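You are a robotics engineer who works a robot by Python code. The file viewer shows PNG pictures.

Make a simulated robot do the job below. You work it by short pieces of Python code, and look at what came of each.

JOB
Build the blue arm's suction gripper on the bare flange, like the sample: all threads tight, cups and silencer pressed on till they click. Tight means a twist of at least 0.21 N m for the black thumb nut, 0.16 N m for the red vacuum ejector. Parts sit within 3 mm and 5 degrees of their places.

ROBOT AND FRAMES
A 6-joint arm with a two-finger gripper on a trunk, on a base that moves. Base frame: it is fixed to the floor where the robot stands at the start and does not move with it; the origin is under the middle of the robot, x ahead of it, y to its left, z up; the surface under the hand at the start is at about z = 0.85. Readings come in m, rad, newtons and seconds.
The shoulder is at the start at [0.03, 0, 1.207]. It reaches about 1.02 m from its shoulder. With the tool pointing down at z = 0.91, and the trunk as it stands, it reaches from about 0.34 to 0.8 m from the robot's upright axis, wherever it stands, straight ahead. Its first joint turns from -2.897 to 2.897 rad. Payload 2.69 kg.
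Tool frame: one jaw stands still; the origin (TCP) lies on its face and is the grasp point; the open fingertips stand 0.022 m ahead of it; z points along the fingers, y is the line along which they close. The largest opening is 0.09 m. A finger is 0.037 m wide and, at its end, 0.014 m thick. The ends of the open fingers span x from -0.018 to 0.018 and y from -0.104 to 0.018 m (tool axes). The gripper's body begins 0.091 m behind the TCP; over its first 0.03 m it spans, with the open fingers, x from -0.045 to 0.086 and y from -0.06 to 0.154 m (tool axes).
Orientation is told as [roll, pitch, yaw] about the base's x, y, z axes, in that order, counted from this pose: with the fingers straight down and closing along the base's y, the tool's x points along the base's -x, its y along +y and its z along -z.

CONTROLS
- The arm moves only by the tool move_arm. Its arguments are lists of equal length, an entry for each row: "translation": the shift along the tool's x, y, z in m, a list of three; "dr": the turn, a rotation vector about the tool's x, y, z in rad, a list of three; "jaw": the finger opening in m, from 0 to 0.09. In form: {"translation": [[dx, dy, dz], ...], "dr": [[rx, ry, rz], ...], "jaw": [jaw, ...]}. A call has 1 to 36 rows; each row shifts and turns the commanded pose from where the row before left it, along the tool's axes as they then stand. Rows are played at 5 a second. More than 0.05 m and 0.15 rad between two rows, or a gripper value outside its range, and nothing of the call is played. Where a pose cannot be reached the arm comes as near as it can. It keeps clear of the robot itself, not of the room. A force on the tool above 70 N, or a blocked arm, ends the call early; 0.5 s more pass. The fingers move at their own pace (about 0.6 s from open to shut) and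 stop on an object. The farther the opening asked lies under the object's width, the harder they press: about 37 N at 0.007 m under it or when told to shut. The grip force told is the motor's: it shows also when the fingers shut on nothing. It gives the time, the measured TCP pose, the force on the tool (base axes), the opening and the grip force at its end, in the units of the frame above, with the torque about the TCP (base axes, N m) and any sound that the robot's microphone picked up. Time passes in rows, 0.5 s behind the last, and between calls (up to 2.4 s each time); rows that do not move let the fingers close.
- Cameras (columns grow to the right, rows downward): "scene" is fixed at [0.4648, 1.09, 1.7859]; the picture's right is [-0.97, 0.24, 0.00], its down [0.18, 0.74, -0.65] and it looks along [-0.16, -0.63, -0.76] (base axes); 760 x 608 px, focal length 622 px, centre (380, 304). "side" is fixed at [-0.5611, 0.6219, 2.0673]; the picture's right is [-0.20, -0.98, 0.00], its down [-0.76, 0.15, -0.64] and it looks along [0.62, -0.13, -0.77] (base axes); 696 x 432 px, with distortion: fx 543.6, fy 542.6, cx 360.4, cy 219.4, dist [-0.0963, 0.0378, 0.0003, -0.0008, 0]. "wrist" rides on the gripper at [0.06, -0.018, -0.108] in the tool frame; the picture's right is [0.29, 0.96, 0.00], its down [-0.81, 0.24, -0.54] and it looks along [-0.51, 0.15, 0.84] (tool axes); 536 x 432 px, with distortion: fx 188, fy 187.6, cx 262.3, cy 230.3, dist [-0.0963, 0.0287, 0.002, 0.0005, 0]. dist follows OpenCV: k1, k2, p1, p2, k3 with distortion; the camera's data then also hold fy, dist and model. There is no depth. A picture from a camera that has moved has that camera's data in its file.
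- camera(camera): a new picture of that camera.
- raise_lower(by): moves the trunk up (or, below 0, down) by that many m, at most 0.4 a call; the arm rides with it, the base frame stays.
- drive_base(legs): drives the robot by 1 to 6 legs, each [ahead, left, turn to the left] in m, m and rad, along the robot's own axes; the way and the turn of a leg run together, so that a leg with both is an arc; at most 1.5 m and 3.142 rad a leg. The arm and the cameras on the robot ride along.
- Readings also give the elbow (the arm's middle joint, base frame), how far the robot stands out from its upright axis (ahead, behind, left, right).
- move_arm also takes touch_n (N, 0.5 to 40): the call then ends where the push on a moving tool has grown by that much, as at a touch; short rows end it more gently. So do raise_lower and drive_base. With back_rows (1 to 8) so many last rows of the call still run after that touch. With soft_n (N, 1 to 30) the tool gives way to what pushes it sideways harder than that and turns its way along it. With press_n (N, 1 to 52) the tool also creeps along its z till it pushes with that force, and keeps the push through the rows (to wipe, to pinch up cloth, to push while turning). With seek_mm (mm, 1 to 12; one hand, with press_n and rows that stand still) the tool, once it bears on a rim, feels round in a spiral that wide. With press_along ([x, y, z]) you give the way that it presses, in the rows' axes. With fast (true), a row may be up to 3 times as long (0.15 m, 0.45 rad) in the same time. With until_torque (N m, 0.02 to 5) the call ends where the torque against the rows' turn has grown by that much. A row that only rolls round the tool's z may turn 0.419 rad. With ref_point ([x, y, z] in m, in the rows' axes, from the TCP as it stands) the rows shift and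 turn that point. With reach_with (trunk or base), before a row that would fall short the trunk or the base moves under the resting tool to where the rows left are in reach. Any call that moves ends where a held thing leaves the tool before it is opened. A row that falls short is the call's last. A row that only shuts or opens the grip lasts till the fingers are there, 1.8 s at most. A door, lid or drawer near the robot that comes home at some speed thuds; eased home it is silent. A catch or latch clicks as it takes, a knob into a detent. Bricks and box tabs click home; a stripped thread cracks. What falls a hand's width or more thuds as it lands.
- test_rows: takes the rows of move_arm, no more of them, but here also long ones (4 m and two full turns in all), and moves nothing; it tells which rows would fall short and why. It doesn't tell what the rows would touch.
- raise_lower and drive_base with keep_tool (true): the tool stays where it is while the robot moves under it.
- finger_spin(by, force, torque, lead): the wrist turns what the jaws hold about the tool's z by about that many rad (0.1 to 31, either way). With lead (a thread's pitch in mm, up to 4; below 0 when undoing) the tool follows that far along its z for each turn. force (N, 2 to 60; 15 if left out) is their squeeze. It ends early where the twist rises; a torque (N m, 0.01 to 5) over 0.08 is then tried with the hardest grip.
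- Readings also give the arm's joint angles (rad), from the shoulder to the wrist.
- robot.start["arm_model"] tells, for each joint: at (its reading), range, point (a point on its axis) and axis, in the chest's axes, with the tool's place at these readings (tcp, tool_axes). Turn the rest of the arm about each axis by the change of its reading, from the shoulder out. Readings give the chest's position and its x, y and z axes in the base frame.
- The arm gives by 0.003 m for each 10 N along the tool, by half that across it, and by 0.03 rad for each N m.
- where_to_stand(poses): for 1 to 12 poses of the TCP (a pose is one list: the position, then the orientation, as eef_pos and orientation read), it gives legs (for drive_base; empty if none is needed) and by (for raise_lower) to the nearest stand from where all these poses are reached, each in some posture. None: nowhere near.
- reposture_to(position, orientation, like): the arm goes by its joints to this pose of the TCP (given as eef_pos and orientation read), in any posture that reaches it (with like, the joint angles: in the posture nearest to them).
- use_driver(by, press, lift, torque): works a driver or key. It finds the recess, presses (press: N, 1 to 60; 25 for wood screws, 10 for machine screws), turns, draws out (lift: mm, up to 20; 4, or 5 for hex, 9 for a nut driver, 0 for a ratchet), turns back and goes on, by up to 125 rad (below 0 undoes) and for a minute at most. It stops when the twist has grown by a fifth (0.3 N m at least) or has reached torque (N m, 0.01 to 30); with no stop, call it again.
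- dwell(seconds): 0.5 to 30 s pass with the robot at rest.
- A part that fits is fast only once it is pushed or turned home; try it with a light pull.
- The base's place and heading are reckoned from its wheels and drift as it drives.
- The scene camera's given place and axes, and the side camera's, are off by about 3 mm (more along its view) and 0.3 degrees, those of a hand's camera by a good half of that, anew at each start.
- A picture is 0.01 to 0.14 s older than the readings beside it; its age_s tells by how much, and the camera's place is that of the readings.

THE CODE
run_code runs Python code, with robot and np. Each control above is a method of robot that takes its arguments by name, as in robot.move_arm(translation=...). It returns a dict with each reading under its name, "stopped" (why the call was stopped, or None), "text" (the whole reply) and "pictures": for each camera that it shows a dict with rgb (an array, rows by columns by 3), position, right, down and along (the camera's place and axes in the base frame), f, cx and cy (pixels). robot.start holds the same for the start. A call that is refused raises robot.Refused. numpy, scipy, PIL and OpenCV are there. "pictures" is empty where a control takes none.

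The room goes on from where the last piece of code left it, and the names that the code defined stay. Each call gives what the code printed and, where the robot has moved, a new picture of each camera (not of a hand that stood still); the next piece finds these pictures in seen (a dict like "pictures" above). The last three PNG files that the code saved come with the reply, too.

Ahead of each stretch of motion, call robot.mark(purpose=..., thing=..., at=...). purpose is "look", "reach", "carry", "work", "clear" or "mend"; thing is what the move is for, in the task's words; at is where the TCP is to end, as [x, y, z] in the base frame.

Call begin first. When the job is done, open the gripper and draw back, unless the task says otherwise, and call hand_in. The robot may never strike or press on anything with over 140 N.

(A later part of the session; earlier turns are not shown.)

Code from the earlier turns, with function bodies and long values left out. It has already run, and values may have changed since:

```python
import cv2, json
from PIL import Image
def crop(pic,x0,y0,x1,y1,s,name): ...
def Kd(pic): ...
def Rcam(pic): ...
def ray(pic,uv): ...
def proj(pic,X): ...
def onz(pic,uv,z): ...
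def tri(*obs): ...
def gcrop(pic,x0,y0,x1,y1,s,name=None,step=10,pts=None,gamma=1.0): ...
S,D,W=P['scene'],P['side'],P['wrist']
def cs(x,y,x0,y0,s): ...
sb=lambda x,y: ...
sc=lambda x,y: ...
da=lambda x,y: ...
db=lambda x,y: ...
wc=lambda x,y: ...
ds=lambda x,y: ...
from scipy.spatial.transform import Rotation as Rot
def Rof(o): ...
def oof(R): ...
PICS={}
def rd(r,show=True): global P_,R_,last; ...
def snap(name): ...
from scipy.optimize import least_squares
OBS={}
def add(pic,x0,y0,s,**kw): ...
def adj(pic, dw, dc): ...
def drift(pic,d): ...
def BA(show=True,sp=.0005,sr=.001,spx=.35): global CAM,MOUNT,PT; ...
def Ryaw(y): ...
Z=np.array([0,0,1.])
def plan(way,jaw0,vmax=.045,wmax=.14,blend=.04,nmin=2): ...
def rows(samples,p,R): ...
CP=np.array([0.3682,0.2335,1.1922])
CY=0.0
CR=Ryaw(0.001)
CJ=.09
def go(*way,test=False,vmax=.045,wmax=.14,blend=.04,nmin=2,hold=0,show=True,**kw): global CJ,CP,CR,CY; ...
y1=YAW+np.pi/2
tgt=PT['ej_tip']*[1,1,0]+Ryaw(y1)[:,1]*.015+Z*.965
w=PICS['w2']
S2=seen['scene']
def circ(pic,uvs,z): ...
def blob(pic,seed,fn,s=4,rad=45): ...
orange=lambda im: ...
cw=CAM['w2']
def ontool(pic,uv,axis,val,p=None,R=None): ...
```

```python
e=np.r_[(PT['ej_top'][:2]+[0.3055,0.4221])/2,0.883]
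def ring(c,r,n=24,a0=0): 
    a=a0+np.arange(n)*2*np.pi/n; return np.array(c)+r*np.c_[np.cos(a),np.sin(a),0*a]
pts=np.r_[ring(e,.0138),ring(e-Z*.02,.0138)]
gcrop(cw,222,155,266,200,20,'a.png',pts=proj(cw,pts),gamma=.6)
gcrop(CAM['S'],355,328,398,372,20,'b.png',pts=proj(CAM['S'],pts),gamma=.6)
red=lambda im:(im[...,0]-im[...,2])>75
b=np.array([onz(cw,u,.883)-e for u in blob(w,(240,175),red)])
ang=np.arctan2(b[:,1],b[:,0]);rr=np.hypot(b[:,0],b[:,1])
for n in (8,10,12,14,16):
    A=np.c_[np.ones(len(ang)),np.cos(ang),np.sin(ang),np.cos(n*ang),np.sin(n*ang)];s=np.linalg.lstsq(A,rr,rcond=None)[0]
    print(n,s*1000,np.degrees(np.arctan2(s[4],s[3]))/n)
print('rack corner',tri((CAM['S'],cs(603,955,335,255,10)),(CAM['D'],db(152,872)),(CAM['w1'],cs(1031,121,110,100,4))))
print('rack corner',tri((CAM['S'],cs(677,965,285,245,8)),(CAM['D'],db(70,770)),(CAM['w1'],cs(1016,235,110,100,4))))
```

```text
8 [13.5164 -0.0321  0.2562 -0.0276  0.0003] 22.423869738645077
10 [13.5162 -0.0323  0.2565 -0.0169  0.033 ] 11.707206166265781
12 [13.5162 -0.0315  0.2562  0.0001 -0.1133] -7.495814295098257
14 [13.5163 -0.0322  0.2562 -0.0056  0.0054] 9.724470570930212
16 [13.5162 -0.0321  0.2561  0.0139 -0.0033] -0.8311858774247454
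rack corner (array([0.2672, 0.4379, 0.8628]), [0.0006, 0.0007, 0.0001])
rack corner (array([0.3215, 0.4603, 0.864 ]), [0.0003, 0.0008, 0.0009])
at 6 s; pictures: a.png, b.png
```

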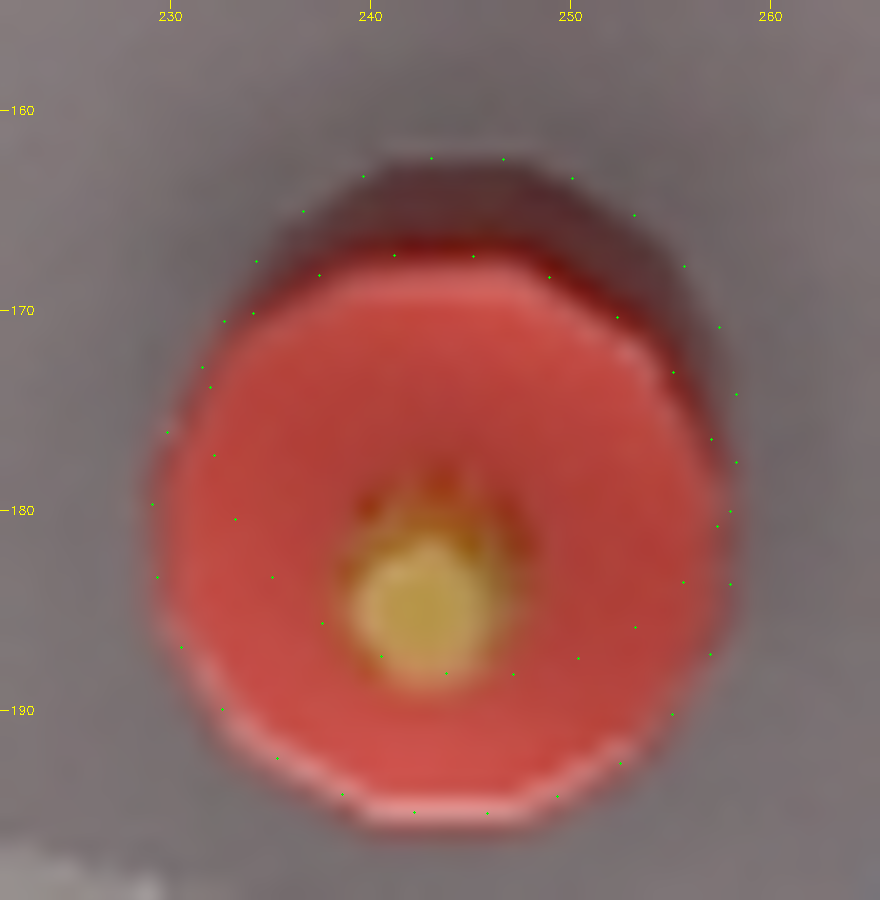

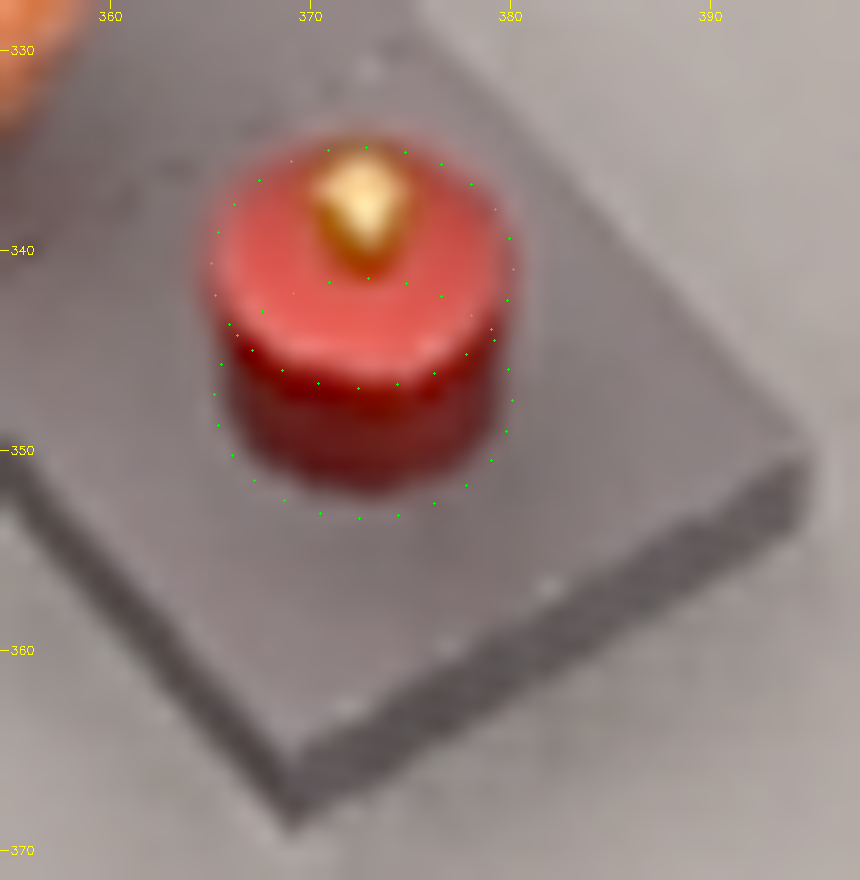

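```python
ye=np.radians(127.5); e=np.array([.3057,.4220,.890]); ty=Ryaw(ye)[:,1]
robot.mark(purpose='reach',thing='red vacuum ejector',at=(e+ty*.013).tolist())
go((e+ty*.0165+Z*.03,ye,.036),(e+ty*.016,ye,.036),vmax=.02,blend=.01)
def corr(pic): return adj(pic,np.zeros(6),MOUNT)
w=snap('w3');cw=corr(w)
gcrop(cw,190,150,300,260,8,'a.png',pts=proj(cw,np.r_[ring([.3057,.422,.883],.0135),[PT['ej_tip']]]),gamma=.7)
S2=robot.camera(camera='scene')['pictures']['scene']
gcrop(S2,335,290,415,380,10,'c.png',gamma=.7)
```

```text
time: 7.8
eef_pos: [0.2905, 0.4131, 0.8896]
orientation: [-0.002, 0.0, 2.227]
wrist_force: [0.0, -0.1, -0.2]
wrist_torque: [-0.03, 0.0, -0.01]
opening: 0.036
grasp_force: 0.1
joint angles: [-0.564, 0.702, 0.0, 2.253, 0.0, 0.183, -1.662]
joints allow a turn about the tool's z of: [4.712, -1.396]
robot x, y, heading: [-0.0777, 0.1934, 0.002]
chest position: [-0.077, 0.1972, 1.2057]
cmd [0.293  0.4123 0.89  ] 2.2253 meas-cmd [-0.0025  0.0008 -0.0004] stopped None
at 8 s; pictures: scene, wrist, side, a.png, c.png
```

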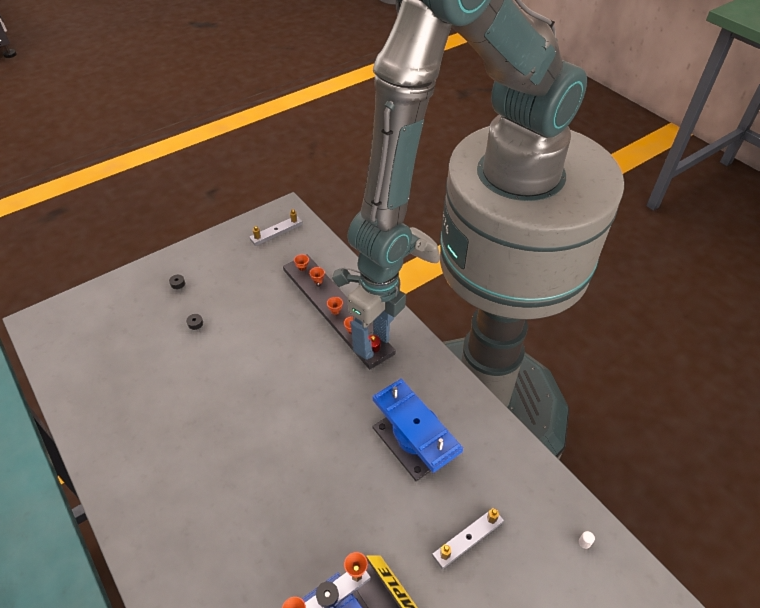

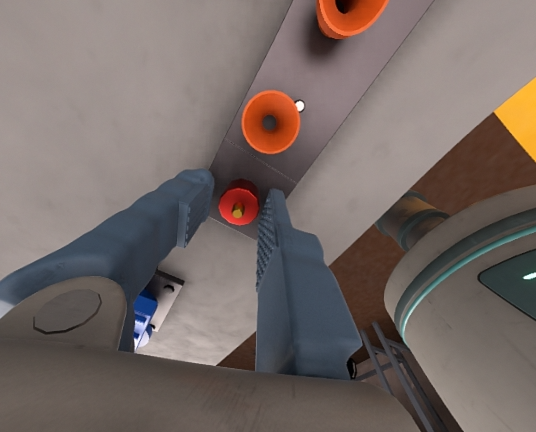

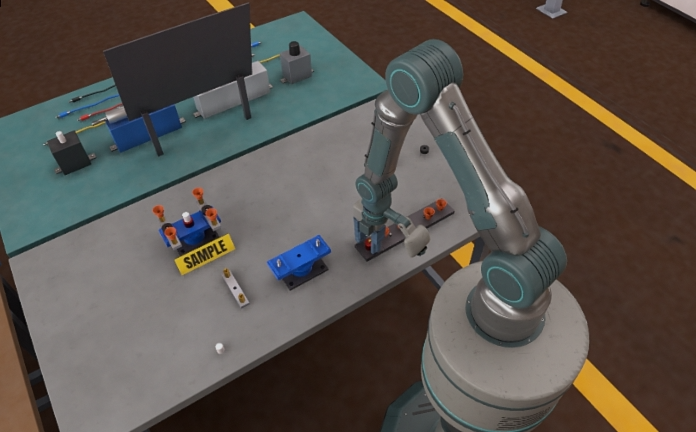

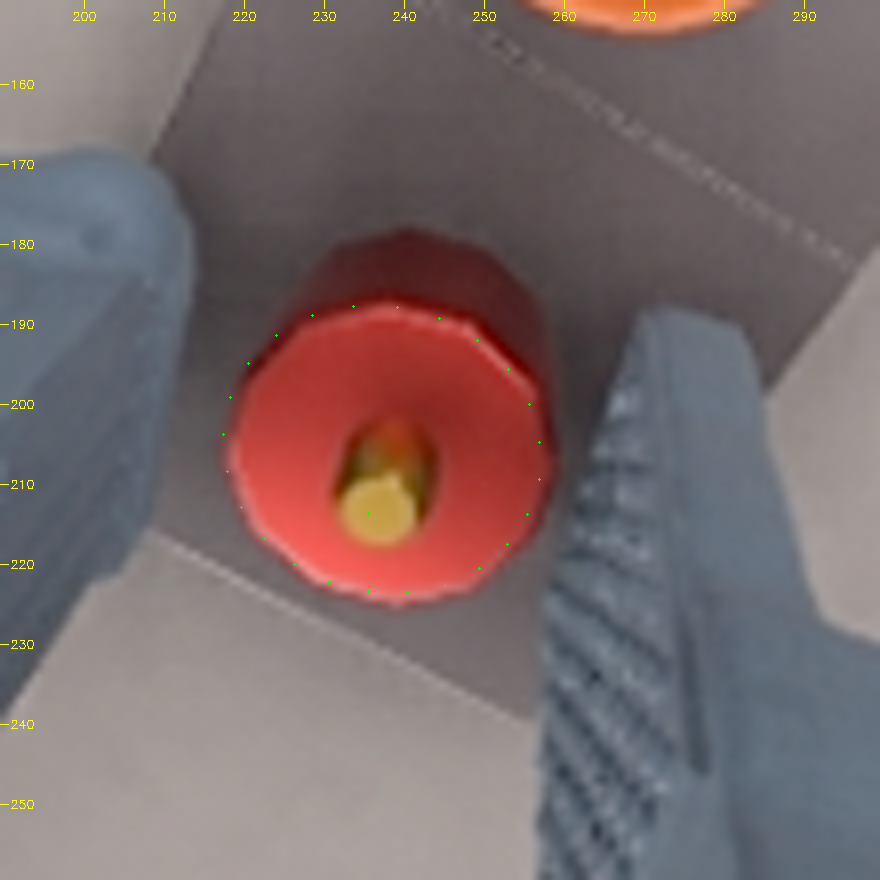

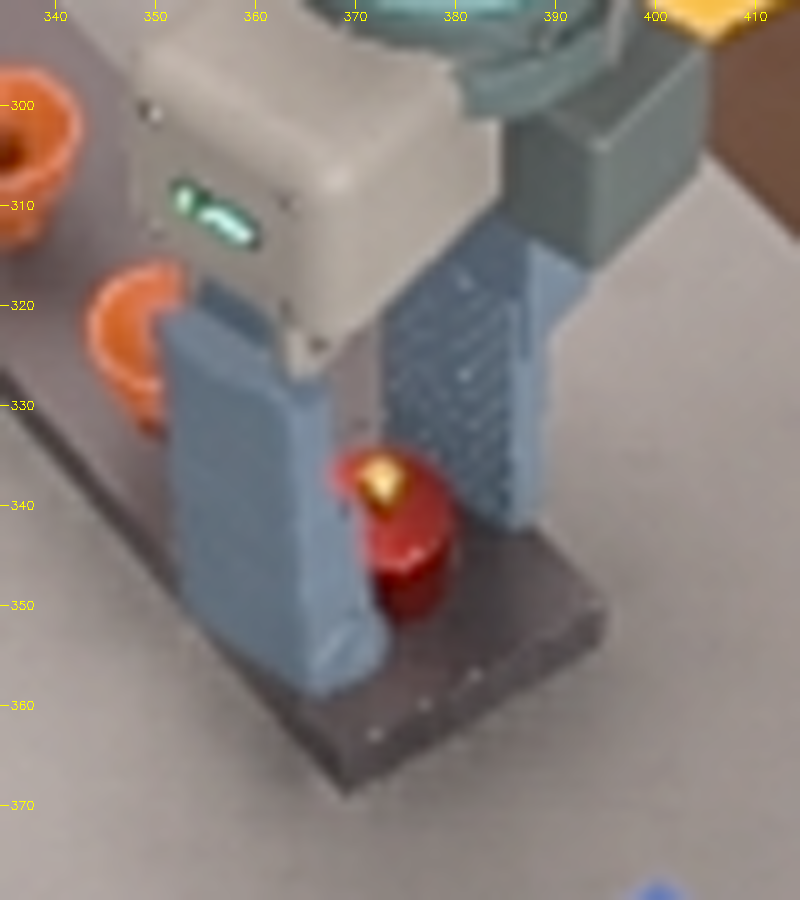

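```python
w=PICS['w3']; print(w['R'].T@(w['position']-w['tcp']), CR.T@(w['position']-CP))
PICS['w3']['cmd']=(CP.copy(),CR.copy());PICS['w2']['cmd']=(tgt.copy(),Ryaw(y1));PICS['w1']['cmd']=(np.array([0.3682,0.2335,1.1922]),Ryaw(0.001))
Ms=[Rcam(PICS[k])@PICS[k]['cmd'][1] for k in('w1','w2','w3')]
Mr=Rot.from_matrix(Ms).mean()
for k,M in zip(('w1','w2','w3'),Ms):
    p,R=PICS[k]['cmd']; print(k,R.T@(PICS[k]['position']-p),(Mr.inv()*Rot.from_matrix(M)).as_rotvec())
print(Mr.as_matrix())
add('w3',190,150,8,ej_tip=(379,512))
c,r,er=circ(w,[cs(x,y,190,150,8) for x,y in [(388,304),(470,323),(531,382),(553,460),(532,536),(475,588),(398,604),(316,583),(254,527),(228,452),(247,375),(307,320)]],.883);print(c,r,er);OBS['ej_top']['w3']=tuple(proj(w,c))
c,r,er=circ(w,blob(w,(270,122),lambda im:(im[...,0]-im[...,2])>85),.8904);print(c,r,er); OBS['cup4']['w3']=tuple(proj(w,c))
OBS['ej_top']['w2']=tuple(proj(CAM['w2'],[.3057,.4221,.883]))
BA(sp=.0007)
cw=corr(w)
for k in('ej_top','ej_tip'): print(k,CR.T@(PT[k]-CAM['w3']['position'])+[.06,-.018,-.108]+Mr.as_matrix().T@MOUNT[:3])
for k in('w1','w2','w3'):
    p,R=PICS[k]['cmd']; print(k,R.T@(CAM[k]['position']-p))
```

```text
[ 0.0622 -0.0178 -0.1099] [ 0.06   -0.0162 -0.1095]
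w1 [ 0.0593 -0.0175 -0.1077] [-0.0005 -0.0026 -0.0004]
w2 [ 0.0606 -0.018  -0.1078] [ 0.0034  0.0007 -0.0006]
w3 [ 0.06   -0.0162 -0.1095] [-0.0029  0.0019  0.001 ]
[[ 0.2879  0.9577 -0.0002]
 [-0.8082  0.2429 -0.5365]
 [-0.5138  0.1546  0.8439]]
[0.3071 0.4205 0.883 ] 0.014106431812046188 0.00014151283158091735
[0.3371 0.3737 0.8904] 0.01514210434633402 5.752618885632355e-05
mount [ 0.0001  0.0019  0.0018 -0.0001 -0.0005  0.0018] sd [0.0008 0.0013 0.0018 0.0021 0.0018 0.0021] drift [-0.0012  0.0027  0.0005] cost 18.676069317614314
fl_hole [0.2804 0.6161 0.9135] sd [0.001  0.0011 0.0024] {'S': 0.2, 'D': 0.2, 'w1': 0.1, 'w2': 0.1}
studA_top [0.3021 0.5623 0.9375] sd [0.0009 0.001  0.0023] {'S': 0.1, 'D': 0.2, 'w1': 0.2, 'w2': 0.1}
studB_top [0.2583 0.6693 0.9374] sd [0.0011 0.0012 0.0023] {'S': 0.0, 'D': 0.0, 'w1': 0.1, 'w2': 0.1}
bar2_hole [0.2477 0.7943 0.8614] sd [0.0014 0.0015 0.0025] {'S': 0.4, 'D': 0.2, 'w1': 0.3}
bar2_n1 [0.2051 0.7775 0.8924] sd [0.0014 0.0014 0.0024] {'S': 0.3, 'D': 0.3, 'w1': 0.2, 'w2': 0.0}
bar2_n2 [0.2904 0.8112 0.8918] sd [0.0015 0.0015 0.0025] {'S': 0.2, 'D': 0.1, 'w1': 0.3}
sil_top [0.0799 0.8401 0.875 ] sd [0.0017 0.0016 0.0027] {'S': 0.0, 'D': 0.0}
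bar1_hole [0.4377 0.0535 0.8609] sd [0.0011 0.0011 0.003 ] {'S': 0.1, 'D': 0.2, 'w0': 0.0, 'w1': 0.1}
bar1_n1 [0.395  0.036  0.8893] sd [0.0011 0.001  0.0029] {'S': 0.4, 'D': 0.4, 'w0': 0.2, 'w1': 0.3}
bar1_n2 [0.48   0.0702 0.8887] sd [0.0011 0.0011 0.0029] {'S': 0.3, 'D': 0.2, 'w0': 0.3, 'w1': 0.5}
nut1 [0.653  0.1657 0.8688] sd [0.0014 0.0014 0.0029] {'S': 0.1, 'D': 0.1, 'w1': 0.2}
nut2 [0.6235 0.28   0.8687] sd [0.0012 0.0012 0.0027] {'S': 0.0, 'D': 0.1, 'w0': 0.1, 'w1': 0.2}
cup1 [0.4006 0.1901 0.8903] sd [0.0009 0.0008 0.0027] {'S': 0.1, 'D': 0.3, 'w0': 0.1, 'w1': 0.2}
cup2 [0.3758 0.2337 0.8906] sd [0.0008 0.0008 0.0026] {'S': 0.1, 'D': 0.1, 'w0': 0.1, 'w1': 0.1}
cup3 [0.3567 0.3197 0.8903] sd [0.0007 0.0007 0.0025] {'S': 0.1, 'D': 0.2, 'w0': 0.3, 'w1': 0.3, 'w2': 0.1}
cup4 [0.335  0.3753 0.8902] sd [0.0007 0.0007 0.0025] {'S': 0.2, 'D': 0.2, 'w0': 0.3, 'w1': 0.2, 'w2': 0.1, 'w3': 0.1}
ej_tip [0.3059 0.4211 0.8943] sd [0.0007 0.0008 0.0024] {'S': 0.2, 'D': 0.1, 'w0': 0.3, 'w1': 0.1, 'w2': 0.1, 'w3': 0.1}
tablecorner [ 0.3803 -0.0752  0.8495] sd [0.0013 0.0014 0.0033] {'S': 0.6, 'D': 0.7, 'w0': 0.3, 'w1': 0.2}
ej_top [0.3057 0.4216 0.8838] sd [0.0008 0.0008 0.0025] {'w2': 0.1, 'S': 0.4, 'D': 0.4, 'w3': 0.2}
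ej_top [ 0.0004 -0.0173  0.0076]
ej_tip [ 0.0009 -0.0172 -0.0028]
w1 [ 0.0566 -0.0169 -0.1067]
w2 [ 0.0583 -0.0167 -0.1073]
w3 [ 0.0575 -0.0157 -0.1089]
at 8 s; pictures: none, as the robot has not moved
```

```python
MC=np.array([.0600,-.0177,-.1082]);MR=Mr.as_matrix()
def campose(p,R,base=None):
    q={k:W[k] for k in('f','fy','cx','cy','dist')} if base is None else dict(base)
    q['position']=p+R@MC;q['right'],q['down'],q['along']=MR@R.T
    return q
def fuse(pic,wc=.6):
    if 'raw' not in pic: pic['raw']=(pic['position'].copy(),Rcam(pic))
    Rc=pic['raw'][1].T@MR; p,R=pic['cmd']
    Rm=Rot.from_matrix([R,Rc,pic['R']]).mean([wc,(1-wc)/2,(1-wc)/2]).as_matrix()
    pc=pic['raw'][0]-Rm@MC
    pm=wc*p+(1-wc)*(pc+pic['tcp'])/2
    pic.update(campose(pm,Rm));pic['pose']=(pm,Rm);pic['pc']=pc
    return pic
for k in('w1','w2','w3'): fuse(PICS[k])
def snap(name,wc=.6):
    pic=robot.camera(camera='wrist')['pictures']['wrist']; pic['tcp']=P_.copy(); pic['R']=R_.copy(); pic['opening']=last['opening']; pic['cmd']=(CP.copy(),CR.copy()); PICS[name]=fuse(pic,wc)
    print('cam-cmd',pic['pc']-CP)
    return pic
def toolcam(pic=None): return corr(campose(np.zeros(3),np.eye(3),pic))
def fixed(n):
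    q=dict(CAM['S' if n=='scene' else 'D']);q['rgb']=robot.camera(camera=n)['pictures'][n]['rgb'];return q
def steps(lst,show=True,**kw):
    global CP,CY,CR,CJ
    sm=np.array([np.r_[p,y,j] for p,y,j in lst])
    r=rd(robot.move_arm(**rows(sm,CP,CR),**kw),show)
    CP=sm[-1,:3].copy();CY=sm[-1,3];CR=Ryaw(CY);CJ=sm[-1,4]
    print('cmd',CP,round(CY,4),'meas-cmd',P_-CP,'stopped',r['stopped'],'F tool',CR.T@r['wrist_force'])
    return r
g=CP-ty*.004
robot.mark(purpose='reach',thing='red vacuum ejector',at=g.tolist())
steps([(g,ye,.030),(g,ye,.019),(g,ye,.019)])
w=snap('w4')
gcrop(w,190,150,300,260,8,'a.png',gamma=.7)
gcrop(fixed('scene'),335,290,415,380,10,'c.png',gamma=.7)
```

```text
time: 8.7
eef_pos: [0.295, 0.414, 0.8902]
orientation: [0.003, 0.0, 2.227]
wrist_force: [0.1, -0.4, 0.7]
mean force: [0.19, -0.13, 1.05]
wrist_torque: [-0.01, -0.03, -0.01]
opening: 0.0256
grasp_force: 35.8
joint angles: [-0.564, 0.705, 0.0, 2.238, -0.003, 0.197, -1.66]
joints allow a turn about the tool's z of: [4.712, -1.396]
robot x, y, heading: [-0.0777, 0.1933, 0.002]
chest position: [-0.0771, 0.1969, 1.2057]
cmd [0.2962 0.4147 0.89  ] 2.2253 meas-cmd [-0.0012 -0.0007  0.0002] stopped None F tool [ 0.3782  0.1642 -0.7   ]
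cam-cmd [ 0.0001 -0.0008  0.0012]
at 9 s; pictures: scene, wrist, side, a.png, c.png
```

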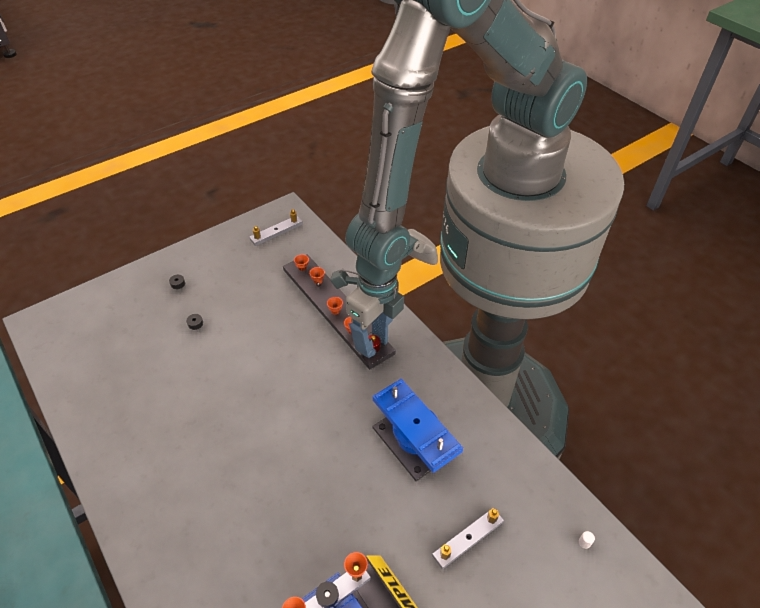

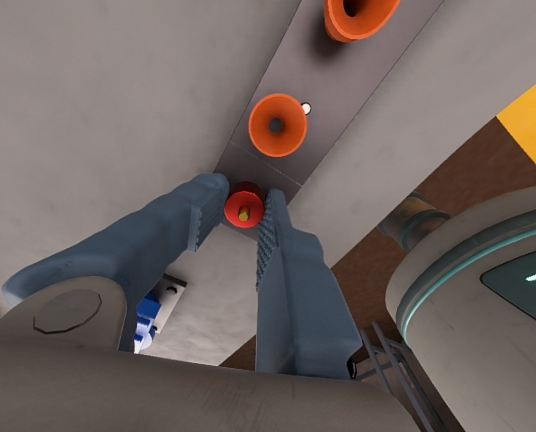

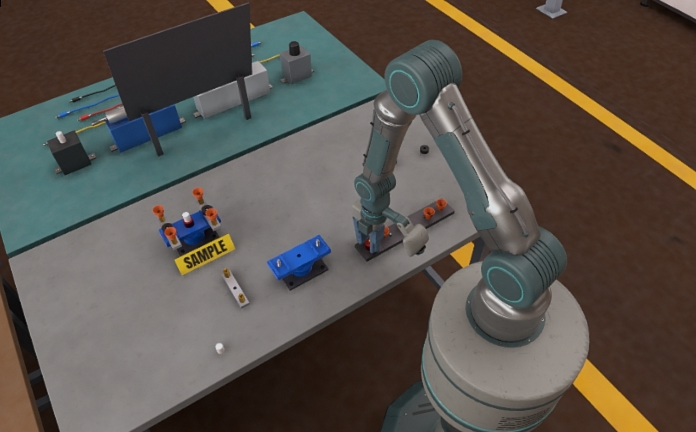

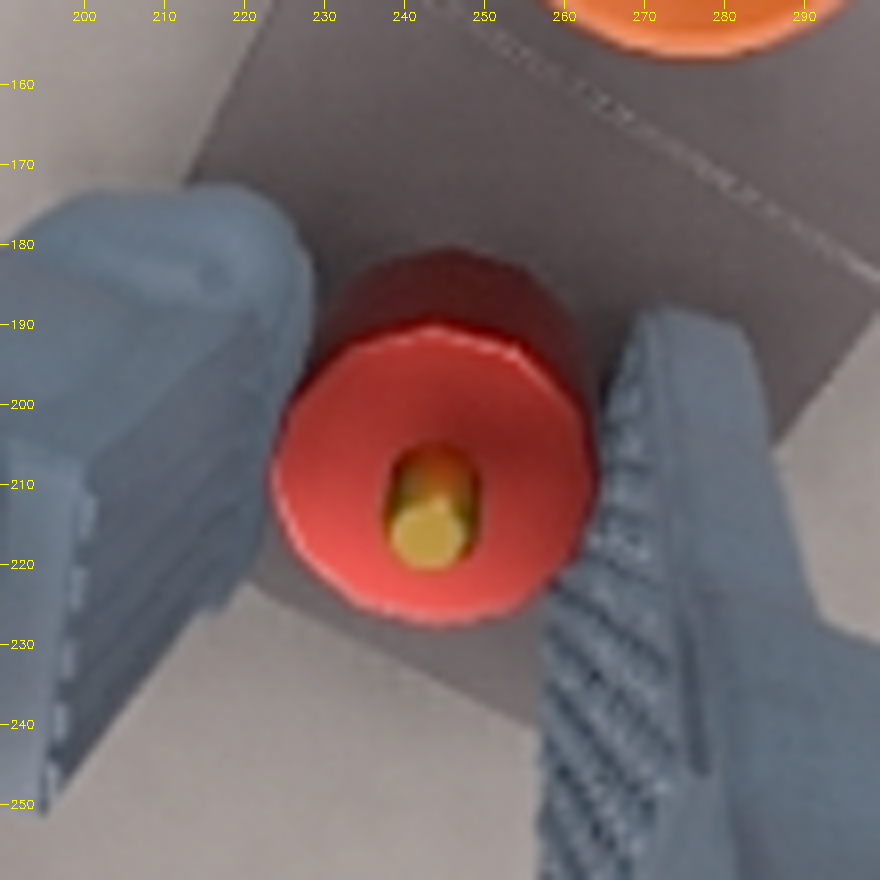

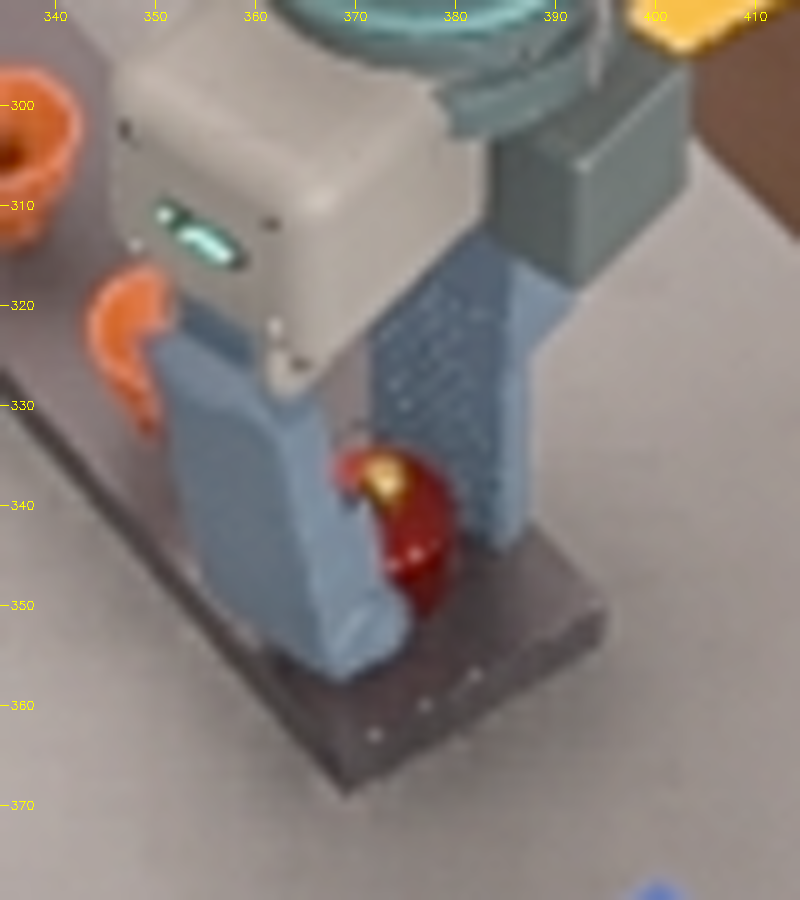

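```python
tc=toolcam(PICS['w4'])
def tool_on(uv,z,tc=None):
    return onz(toolcam() if tc is None else tc,uv,z)
c,r,er=circ(tc,[cs(x,y,190,150,8) for x,y in [(436,326),(517,347),(577,403),(599,480),(522,607),(446,624),(361,604),(299,548),(272,474),(293,398),(354,343)]],.0065);print(c,r,er)
print(tool_on(cs(427,535,190,150,8),-.004))
off=np.array([c[0],c[1],0])
H=PT['fl_hole'].copy()
t=np.r_[H[:2],.997]-Ryaw(ye)@off
robot.mark(purpose='carry',thing='red vacuum ejector',at=t.tolist())
go((CP+Z*.04,ye,.019),(CP+Z*.115,ye,.019),(t,ye,.019),blend=.05,vmax=.035)
w=snap('w5')
gcrop(w,170,60,330,260,5,'a.png',gamma=.8)
gcrop(fixed('scene'),370,340,470,480,7,'c.png',gamma=.7)
gcrop(fixed('side'),260,195,340,290,10,'b.png',gamma=.7)
```

```text
[ 0.0002 -0.0125  0.0065] 0.01391736496105447 0.00010735729972666281
[ 0.0009 -0.0125 -0.004 ]
time: 10.3
eef_pos: [0.2841, 0.498, 1.002]
orientation: [0.003, 0.005, 2.225]
wrist_force: [0.0, 0.1, 0.4]
wrist_torque: [-0.04, -0.02, 0.0]
opening: 0.0188
grasp_force: 0.0
joint angles: [-0.735, 0.485, 0.0, 2.133, -0.01, 0.522, -1.48]
joints allow a turn about the tool's z of: [4.363, -1.396]
robot x, y, heading: [-0.0776, 0.1934, 0.002]
chest position: [-0.0774, 0.1987, 1.2059]
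heard: thud
stopped in row 7: the held thing left the tool; the commanded pose is now the measured one
cmd [0.2704 0.6087 0.997 ] 2.2253 meas-cmd [ 0.0137 -0.1107  0.005 ] stopped stopped in row 7: the held thing left the tool; the commanded pose is now the measured one
cam-cmd [ 0.0129 -0.1146  0.0065]
at 11 s; pictures: scene, wrist, side, a.png, c.png, b.png
```

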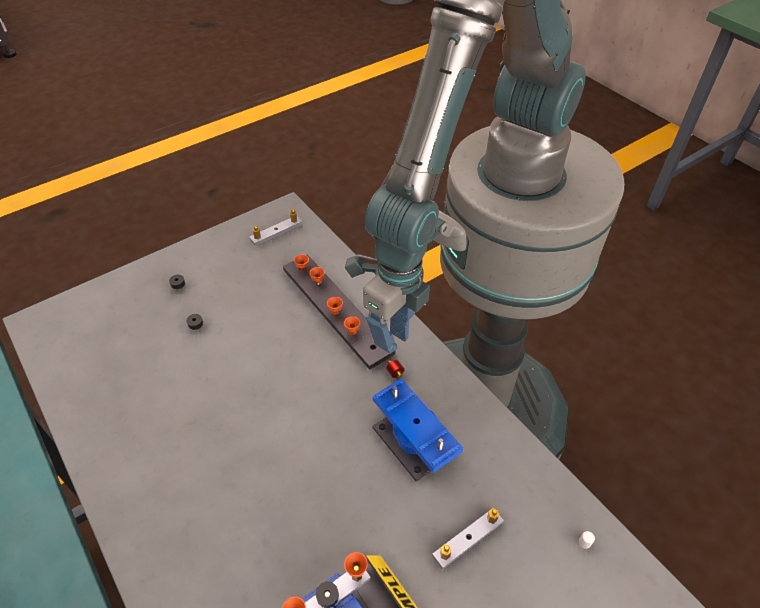

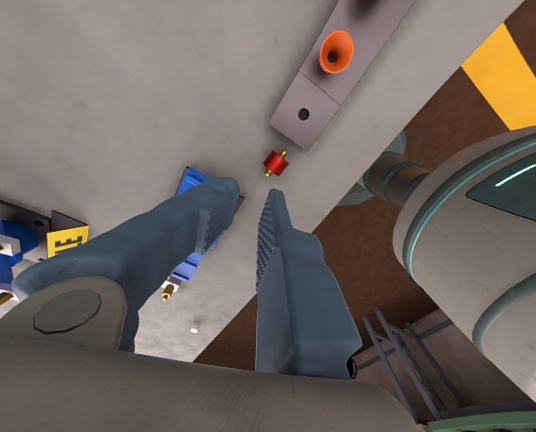

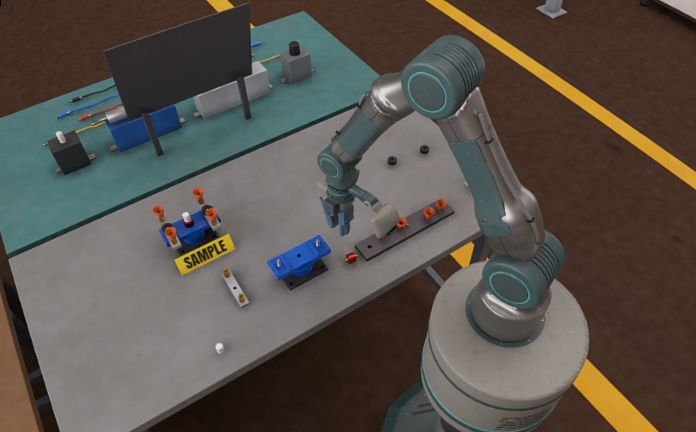

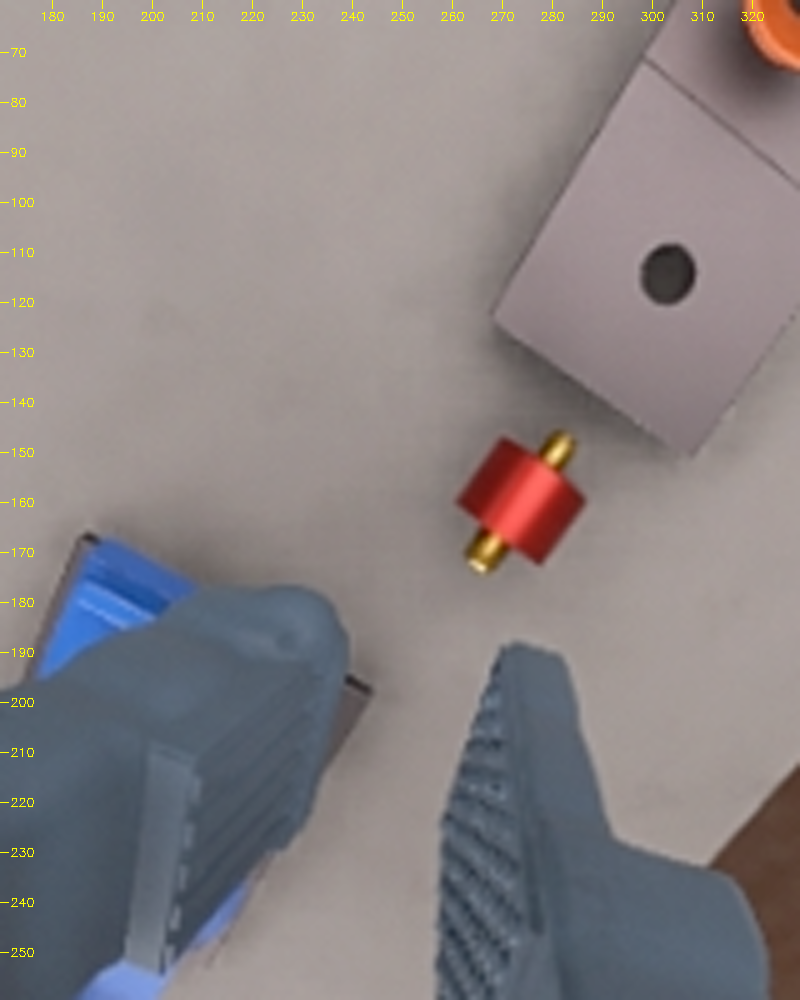

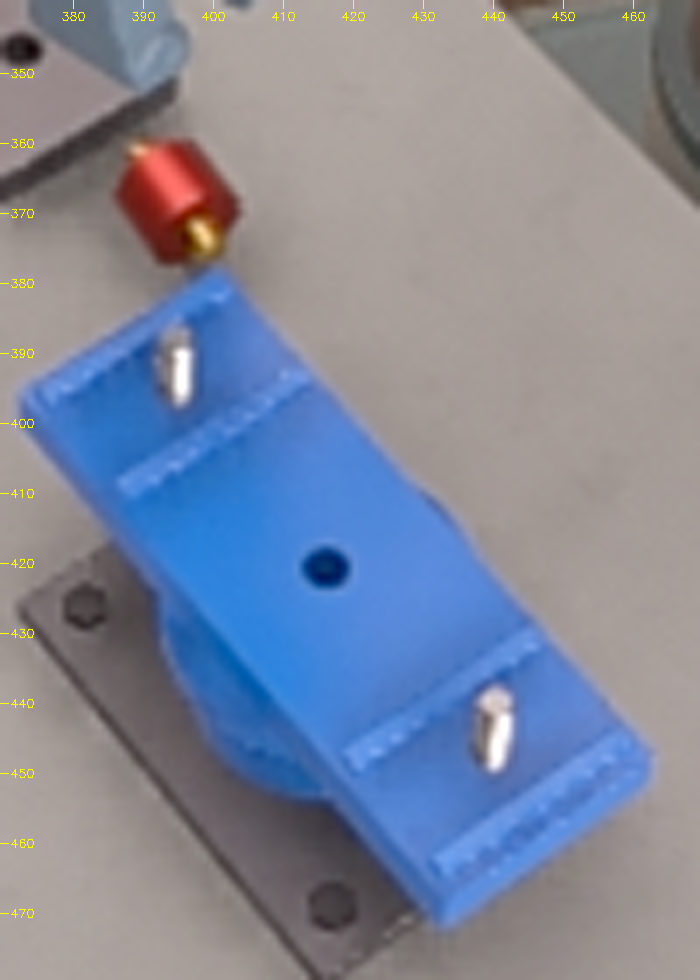

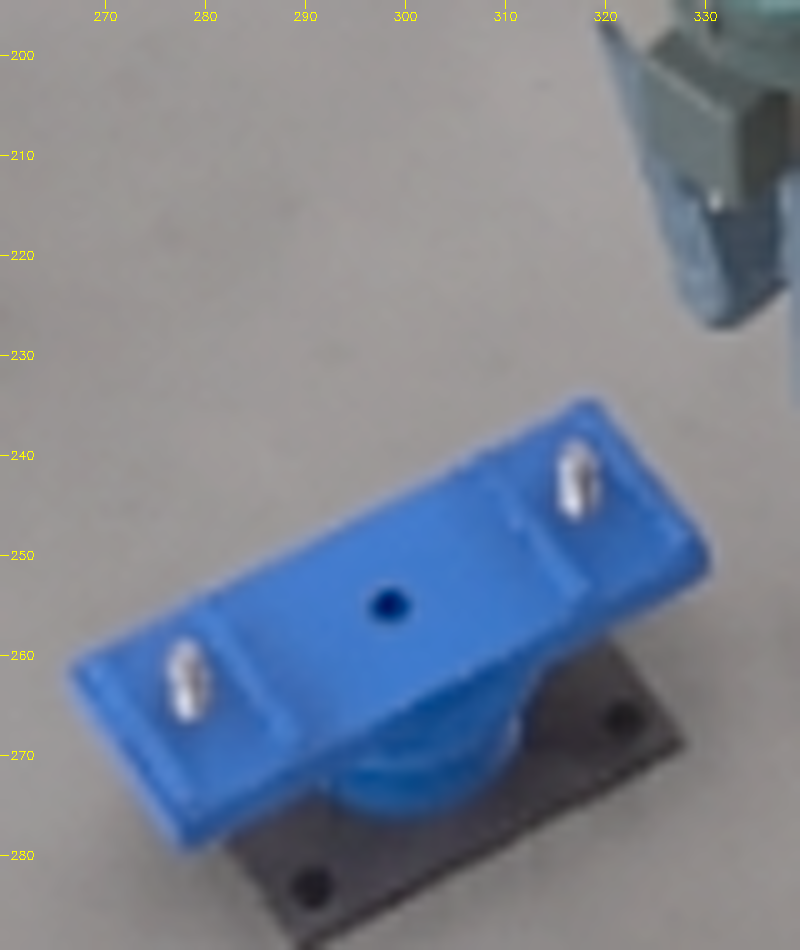

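```python
w=PICS['w5']; CP=(w['pc']+w['tcp'])/2; CJ=.019; print(CP); w['cmd']=(CP.copy(),CR.copy()); fuse(w,.2)
def enh(pic,x0,y0,x1,y1,s,lo=30,hi=140,pts=None):
    q=dict(pic); q['rgb']=np.clip((pic['rgb'].astype(float)-lo)/(hi-lo)*255,0,255).astype(np.uint8)
    return gcrop(q,x0,y0,x1,y1,s,pts=pts)
Image.fromarray(enh(PICS['w1'],40,140,140,260,9,50,160)).save('a.png')
Image.fromarray(enh(PICS['w3'],140,155,290,275,8,50,150)).save('b.png')
Image.fromarray(enh(PICS['w5'],150,155,300,275,8,50,150)).save('c.png')
S5=fixed('scene');D5=fixed('side')
```

```text
[0.2837 0.496  1.0028]
at 11 s; pictures: a.png, b.png, c.png
```

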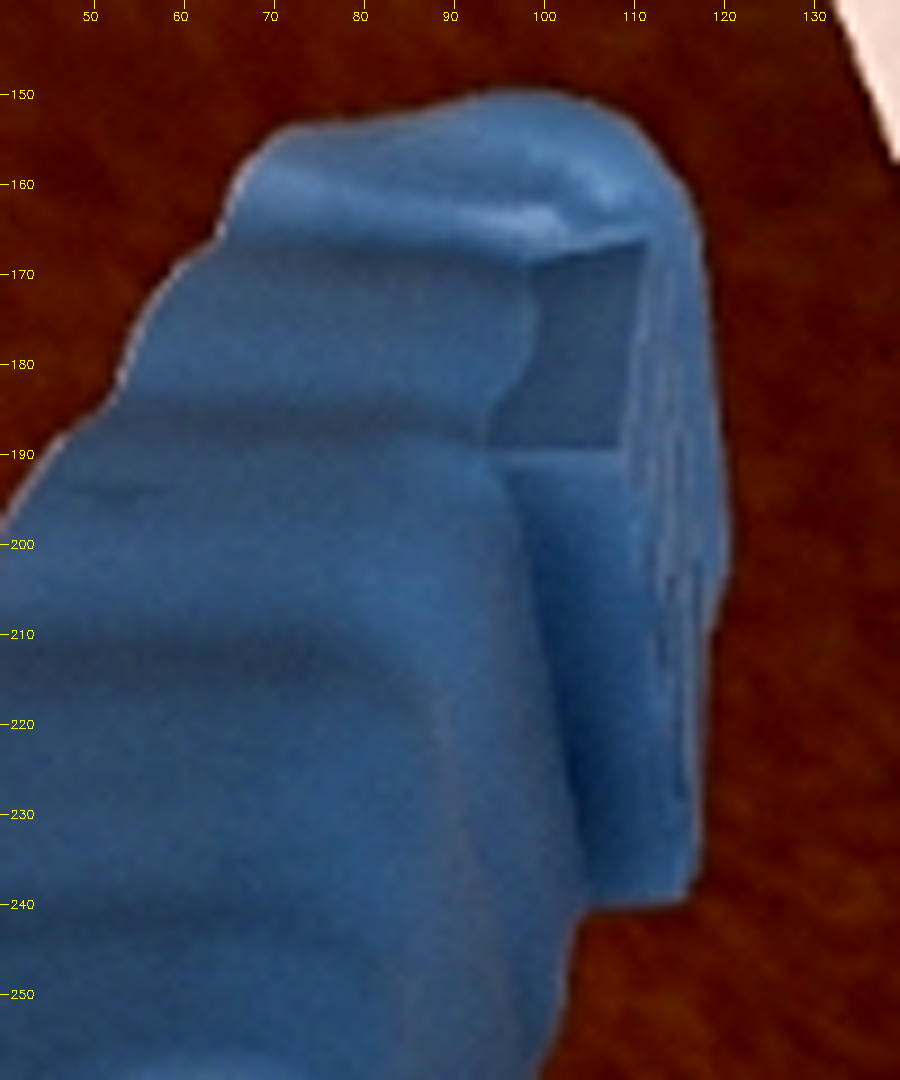

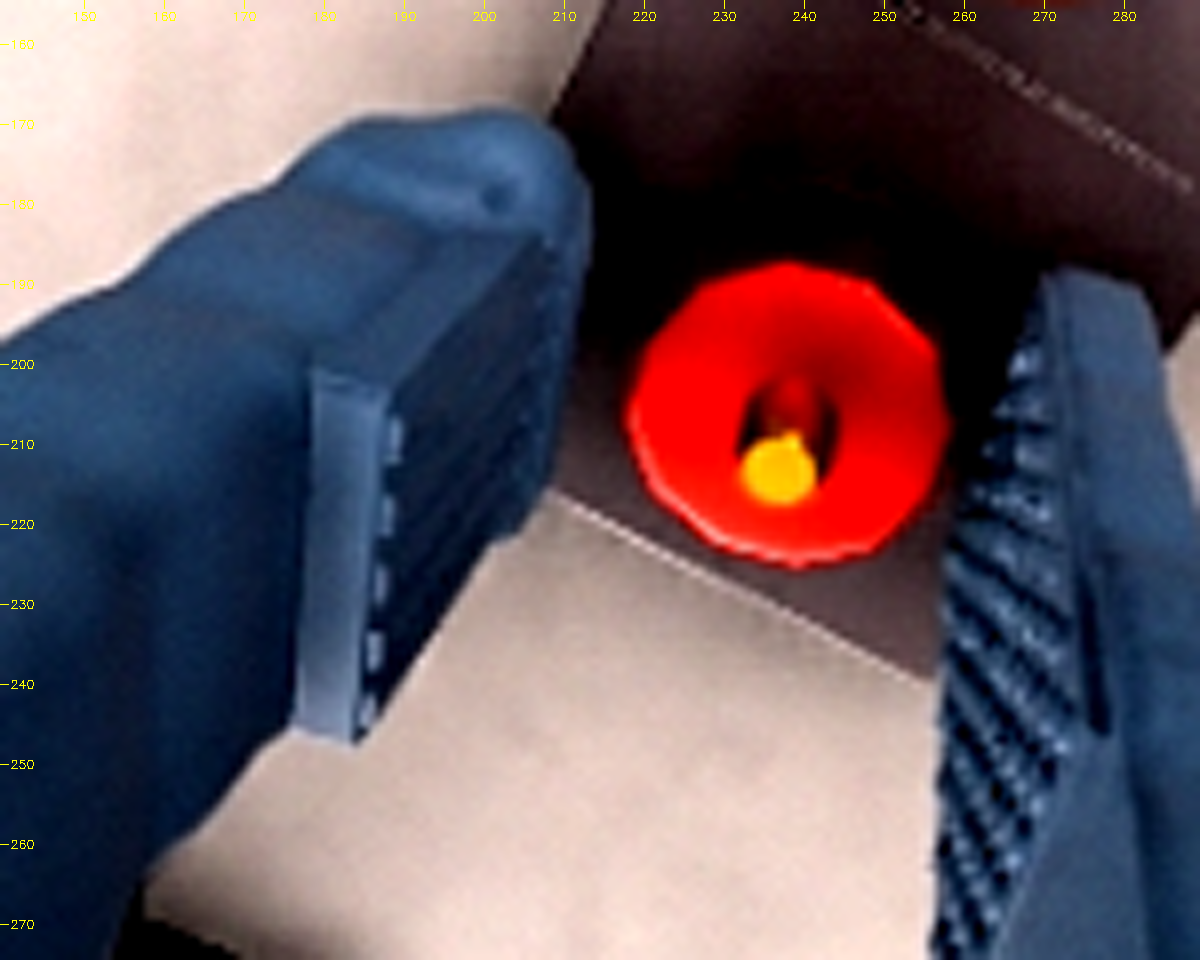

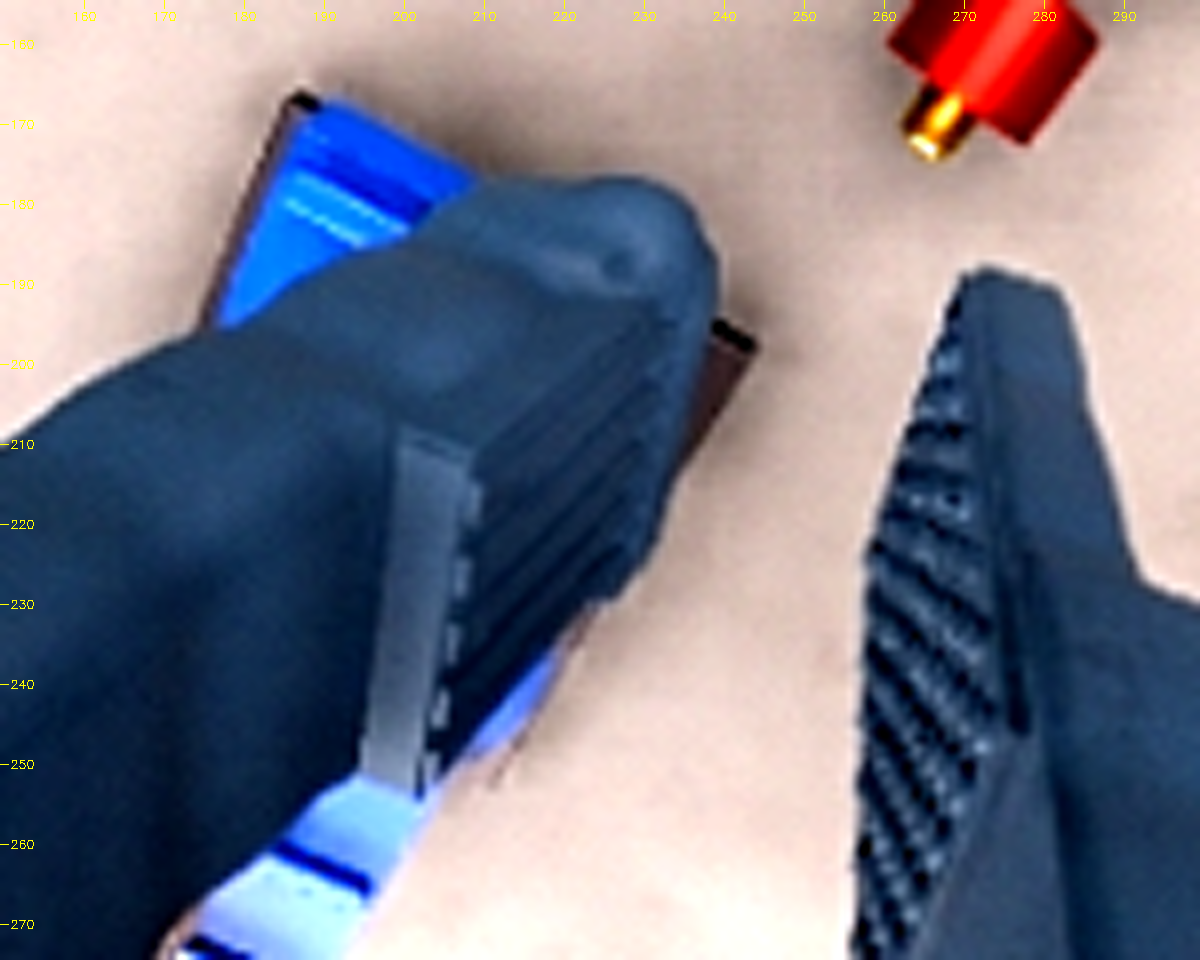

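```python
tc=toolcam()
FO={.0901:dict(A=cs(622,450,40,140,9),B=cs(692,900,40,140,9),C=cs(645,240,40,140,9),Dm=cs(590,205,40,140,9)),
 .036:dict(A=cs(386,388,140,155,8),B=cs(352,742,140,155,8),C=cs(537,235,140,155,8),Dm=cs(495,198,140,155,8)),
 .0188:dict(A=cs(472,450,150,155,8),B=cs(414,795,150,155,8),C=cs(650,302,150,155,8),Dm=cs(618,263,150,155,8))}
def fmodel(x,o_i,k):
    piv=x[:2];th=[0,x[2],x[3]][o_i]
    h,y,z={'A':(x[4],x[5],x[6]),'B':(-x[4],x[5],x[6]),'C':(x[4],x[7],x[8]),'Dm':(x[9],x[10],x[11])}[k]
    d=np.array([y,z])-piv;c,s=np.cos(th),np.sin(th)
    return np.r_[h,piv+[c*d[0]+s*d[1],-s*d[0]+c*d[1]]]
ops=[.036,.0188,.0901]
f=lambda x:np.concatenate([proj(tc,fmodel(x,i,k))-FO[o][k] for i,o in enumerate(ops) for k in FO[o]])
s=least_squares(f,[-.055,-.08,.17,-.55,.014,-.04,-.03,-.036,.003,.016,-.044,.01]);print(s.x,s.fun.round(1));FX=s.x
for i,o in enumerate(ops): print(o,{k:fmodel(FX,i,k) for k in FO[o]})
print('pivot pin',[ontool(tc,(67,311),0,h,np.zeros(3),np.eye(3)) for h in(.018,.022)])
for h in (.0145,.0165,.018):
    print(h,np.array([ontool(tc,cs(*u,150,155,8),0,h,np.zeros(3),np.eye(3))[1:] for u in [(410,235),(480,182),(560,182),(630,176),(680,198),(710,245),(719,285)]]).T)
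gcrop(S5,355,285,430,385,10,'a.png',gamma=.7)
gcrop(D5,310,185,385,275,10,'b.png',gamma=.7)
gcrop(PICS['w5'],255,138,295,180,22,'c.png',gamma=.8)
```

```text
[-0.0472 -0.0832  0.1891 -0.6091  0.0137 -0.0401 -0.0279 -0.0388  0.0011  0.0168 -0.0412 -0.002 ] [ 0.1 -0.2  0.3 -0.  -0.3 -0.3  0.2 -0.1 -0.3 -0.2  0.1  0.4  0.3 -0.  -0.2  0.1  0.2  0.3 -0.3 -0.3  0.1  0.3 -0.  -0. ]
0.036 {'A': array([ 0.0137, -0.0401, -0.0279]), 'B': array([-0.0137, -0.0401, -0.0279]), 'C': array([ 0.0137, -0.0388,  0.0011]), 'Dm': array([ 0.0168, -0.0412, -0.002 ])}
0.0188 {'A': array([ 0.0137, -0.0298, -0.0302]), 'B': array([-0.0137, -0.0298, -0.0302]), 'C': array([ 0.0137, -0.0231, -0.002 ]), 'Dm': array([ 0.0168, -0.026 , -0.0045])}
0.0901 {'A': array([ 0.0137, -0.073 , -0.0338]), 'B': array([-0.0137, -0.073 , -0.0338]), 'C': array([ 0.0137, -0.0885, -0.0093]), 'Dm': array([ 0.0168, -0.0887, -0.0131])}
pivot pin [array([ 0.018 , -0.0435, -0.0882]), array([ 0.022 , -0.0408, -0.0902])]
0.0145 [[-0.0409 -0.0393 -0.0338 -0.0288 -0.024  -0.0203 -0.0187]
 [-0.0036  0.0108  0.0158  0.0222  0.0201  0.0107  0.0026]]
0.0165 [[-0.0398 -0.0383 -0.033  -0.0282 -0.0237 -0.0201 -0.0186]
 [-0.0085  0.0053  0.0101  0.0162  0.0142  0.0052 -0.0025]]
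0.018 [[-0.0389 -0.0375 -0.0324 -0.0278 -0.0234 -0.02   -0.0185]
 [-0.0121  0.0012  0.0058  0.0117  0.0097  0.0011 -0.0063]]
at 11 s; pictures: a.png, b.png, c.png
```

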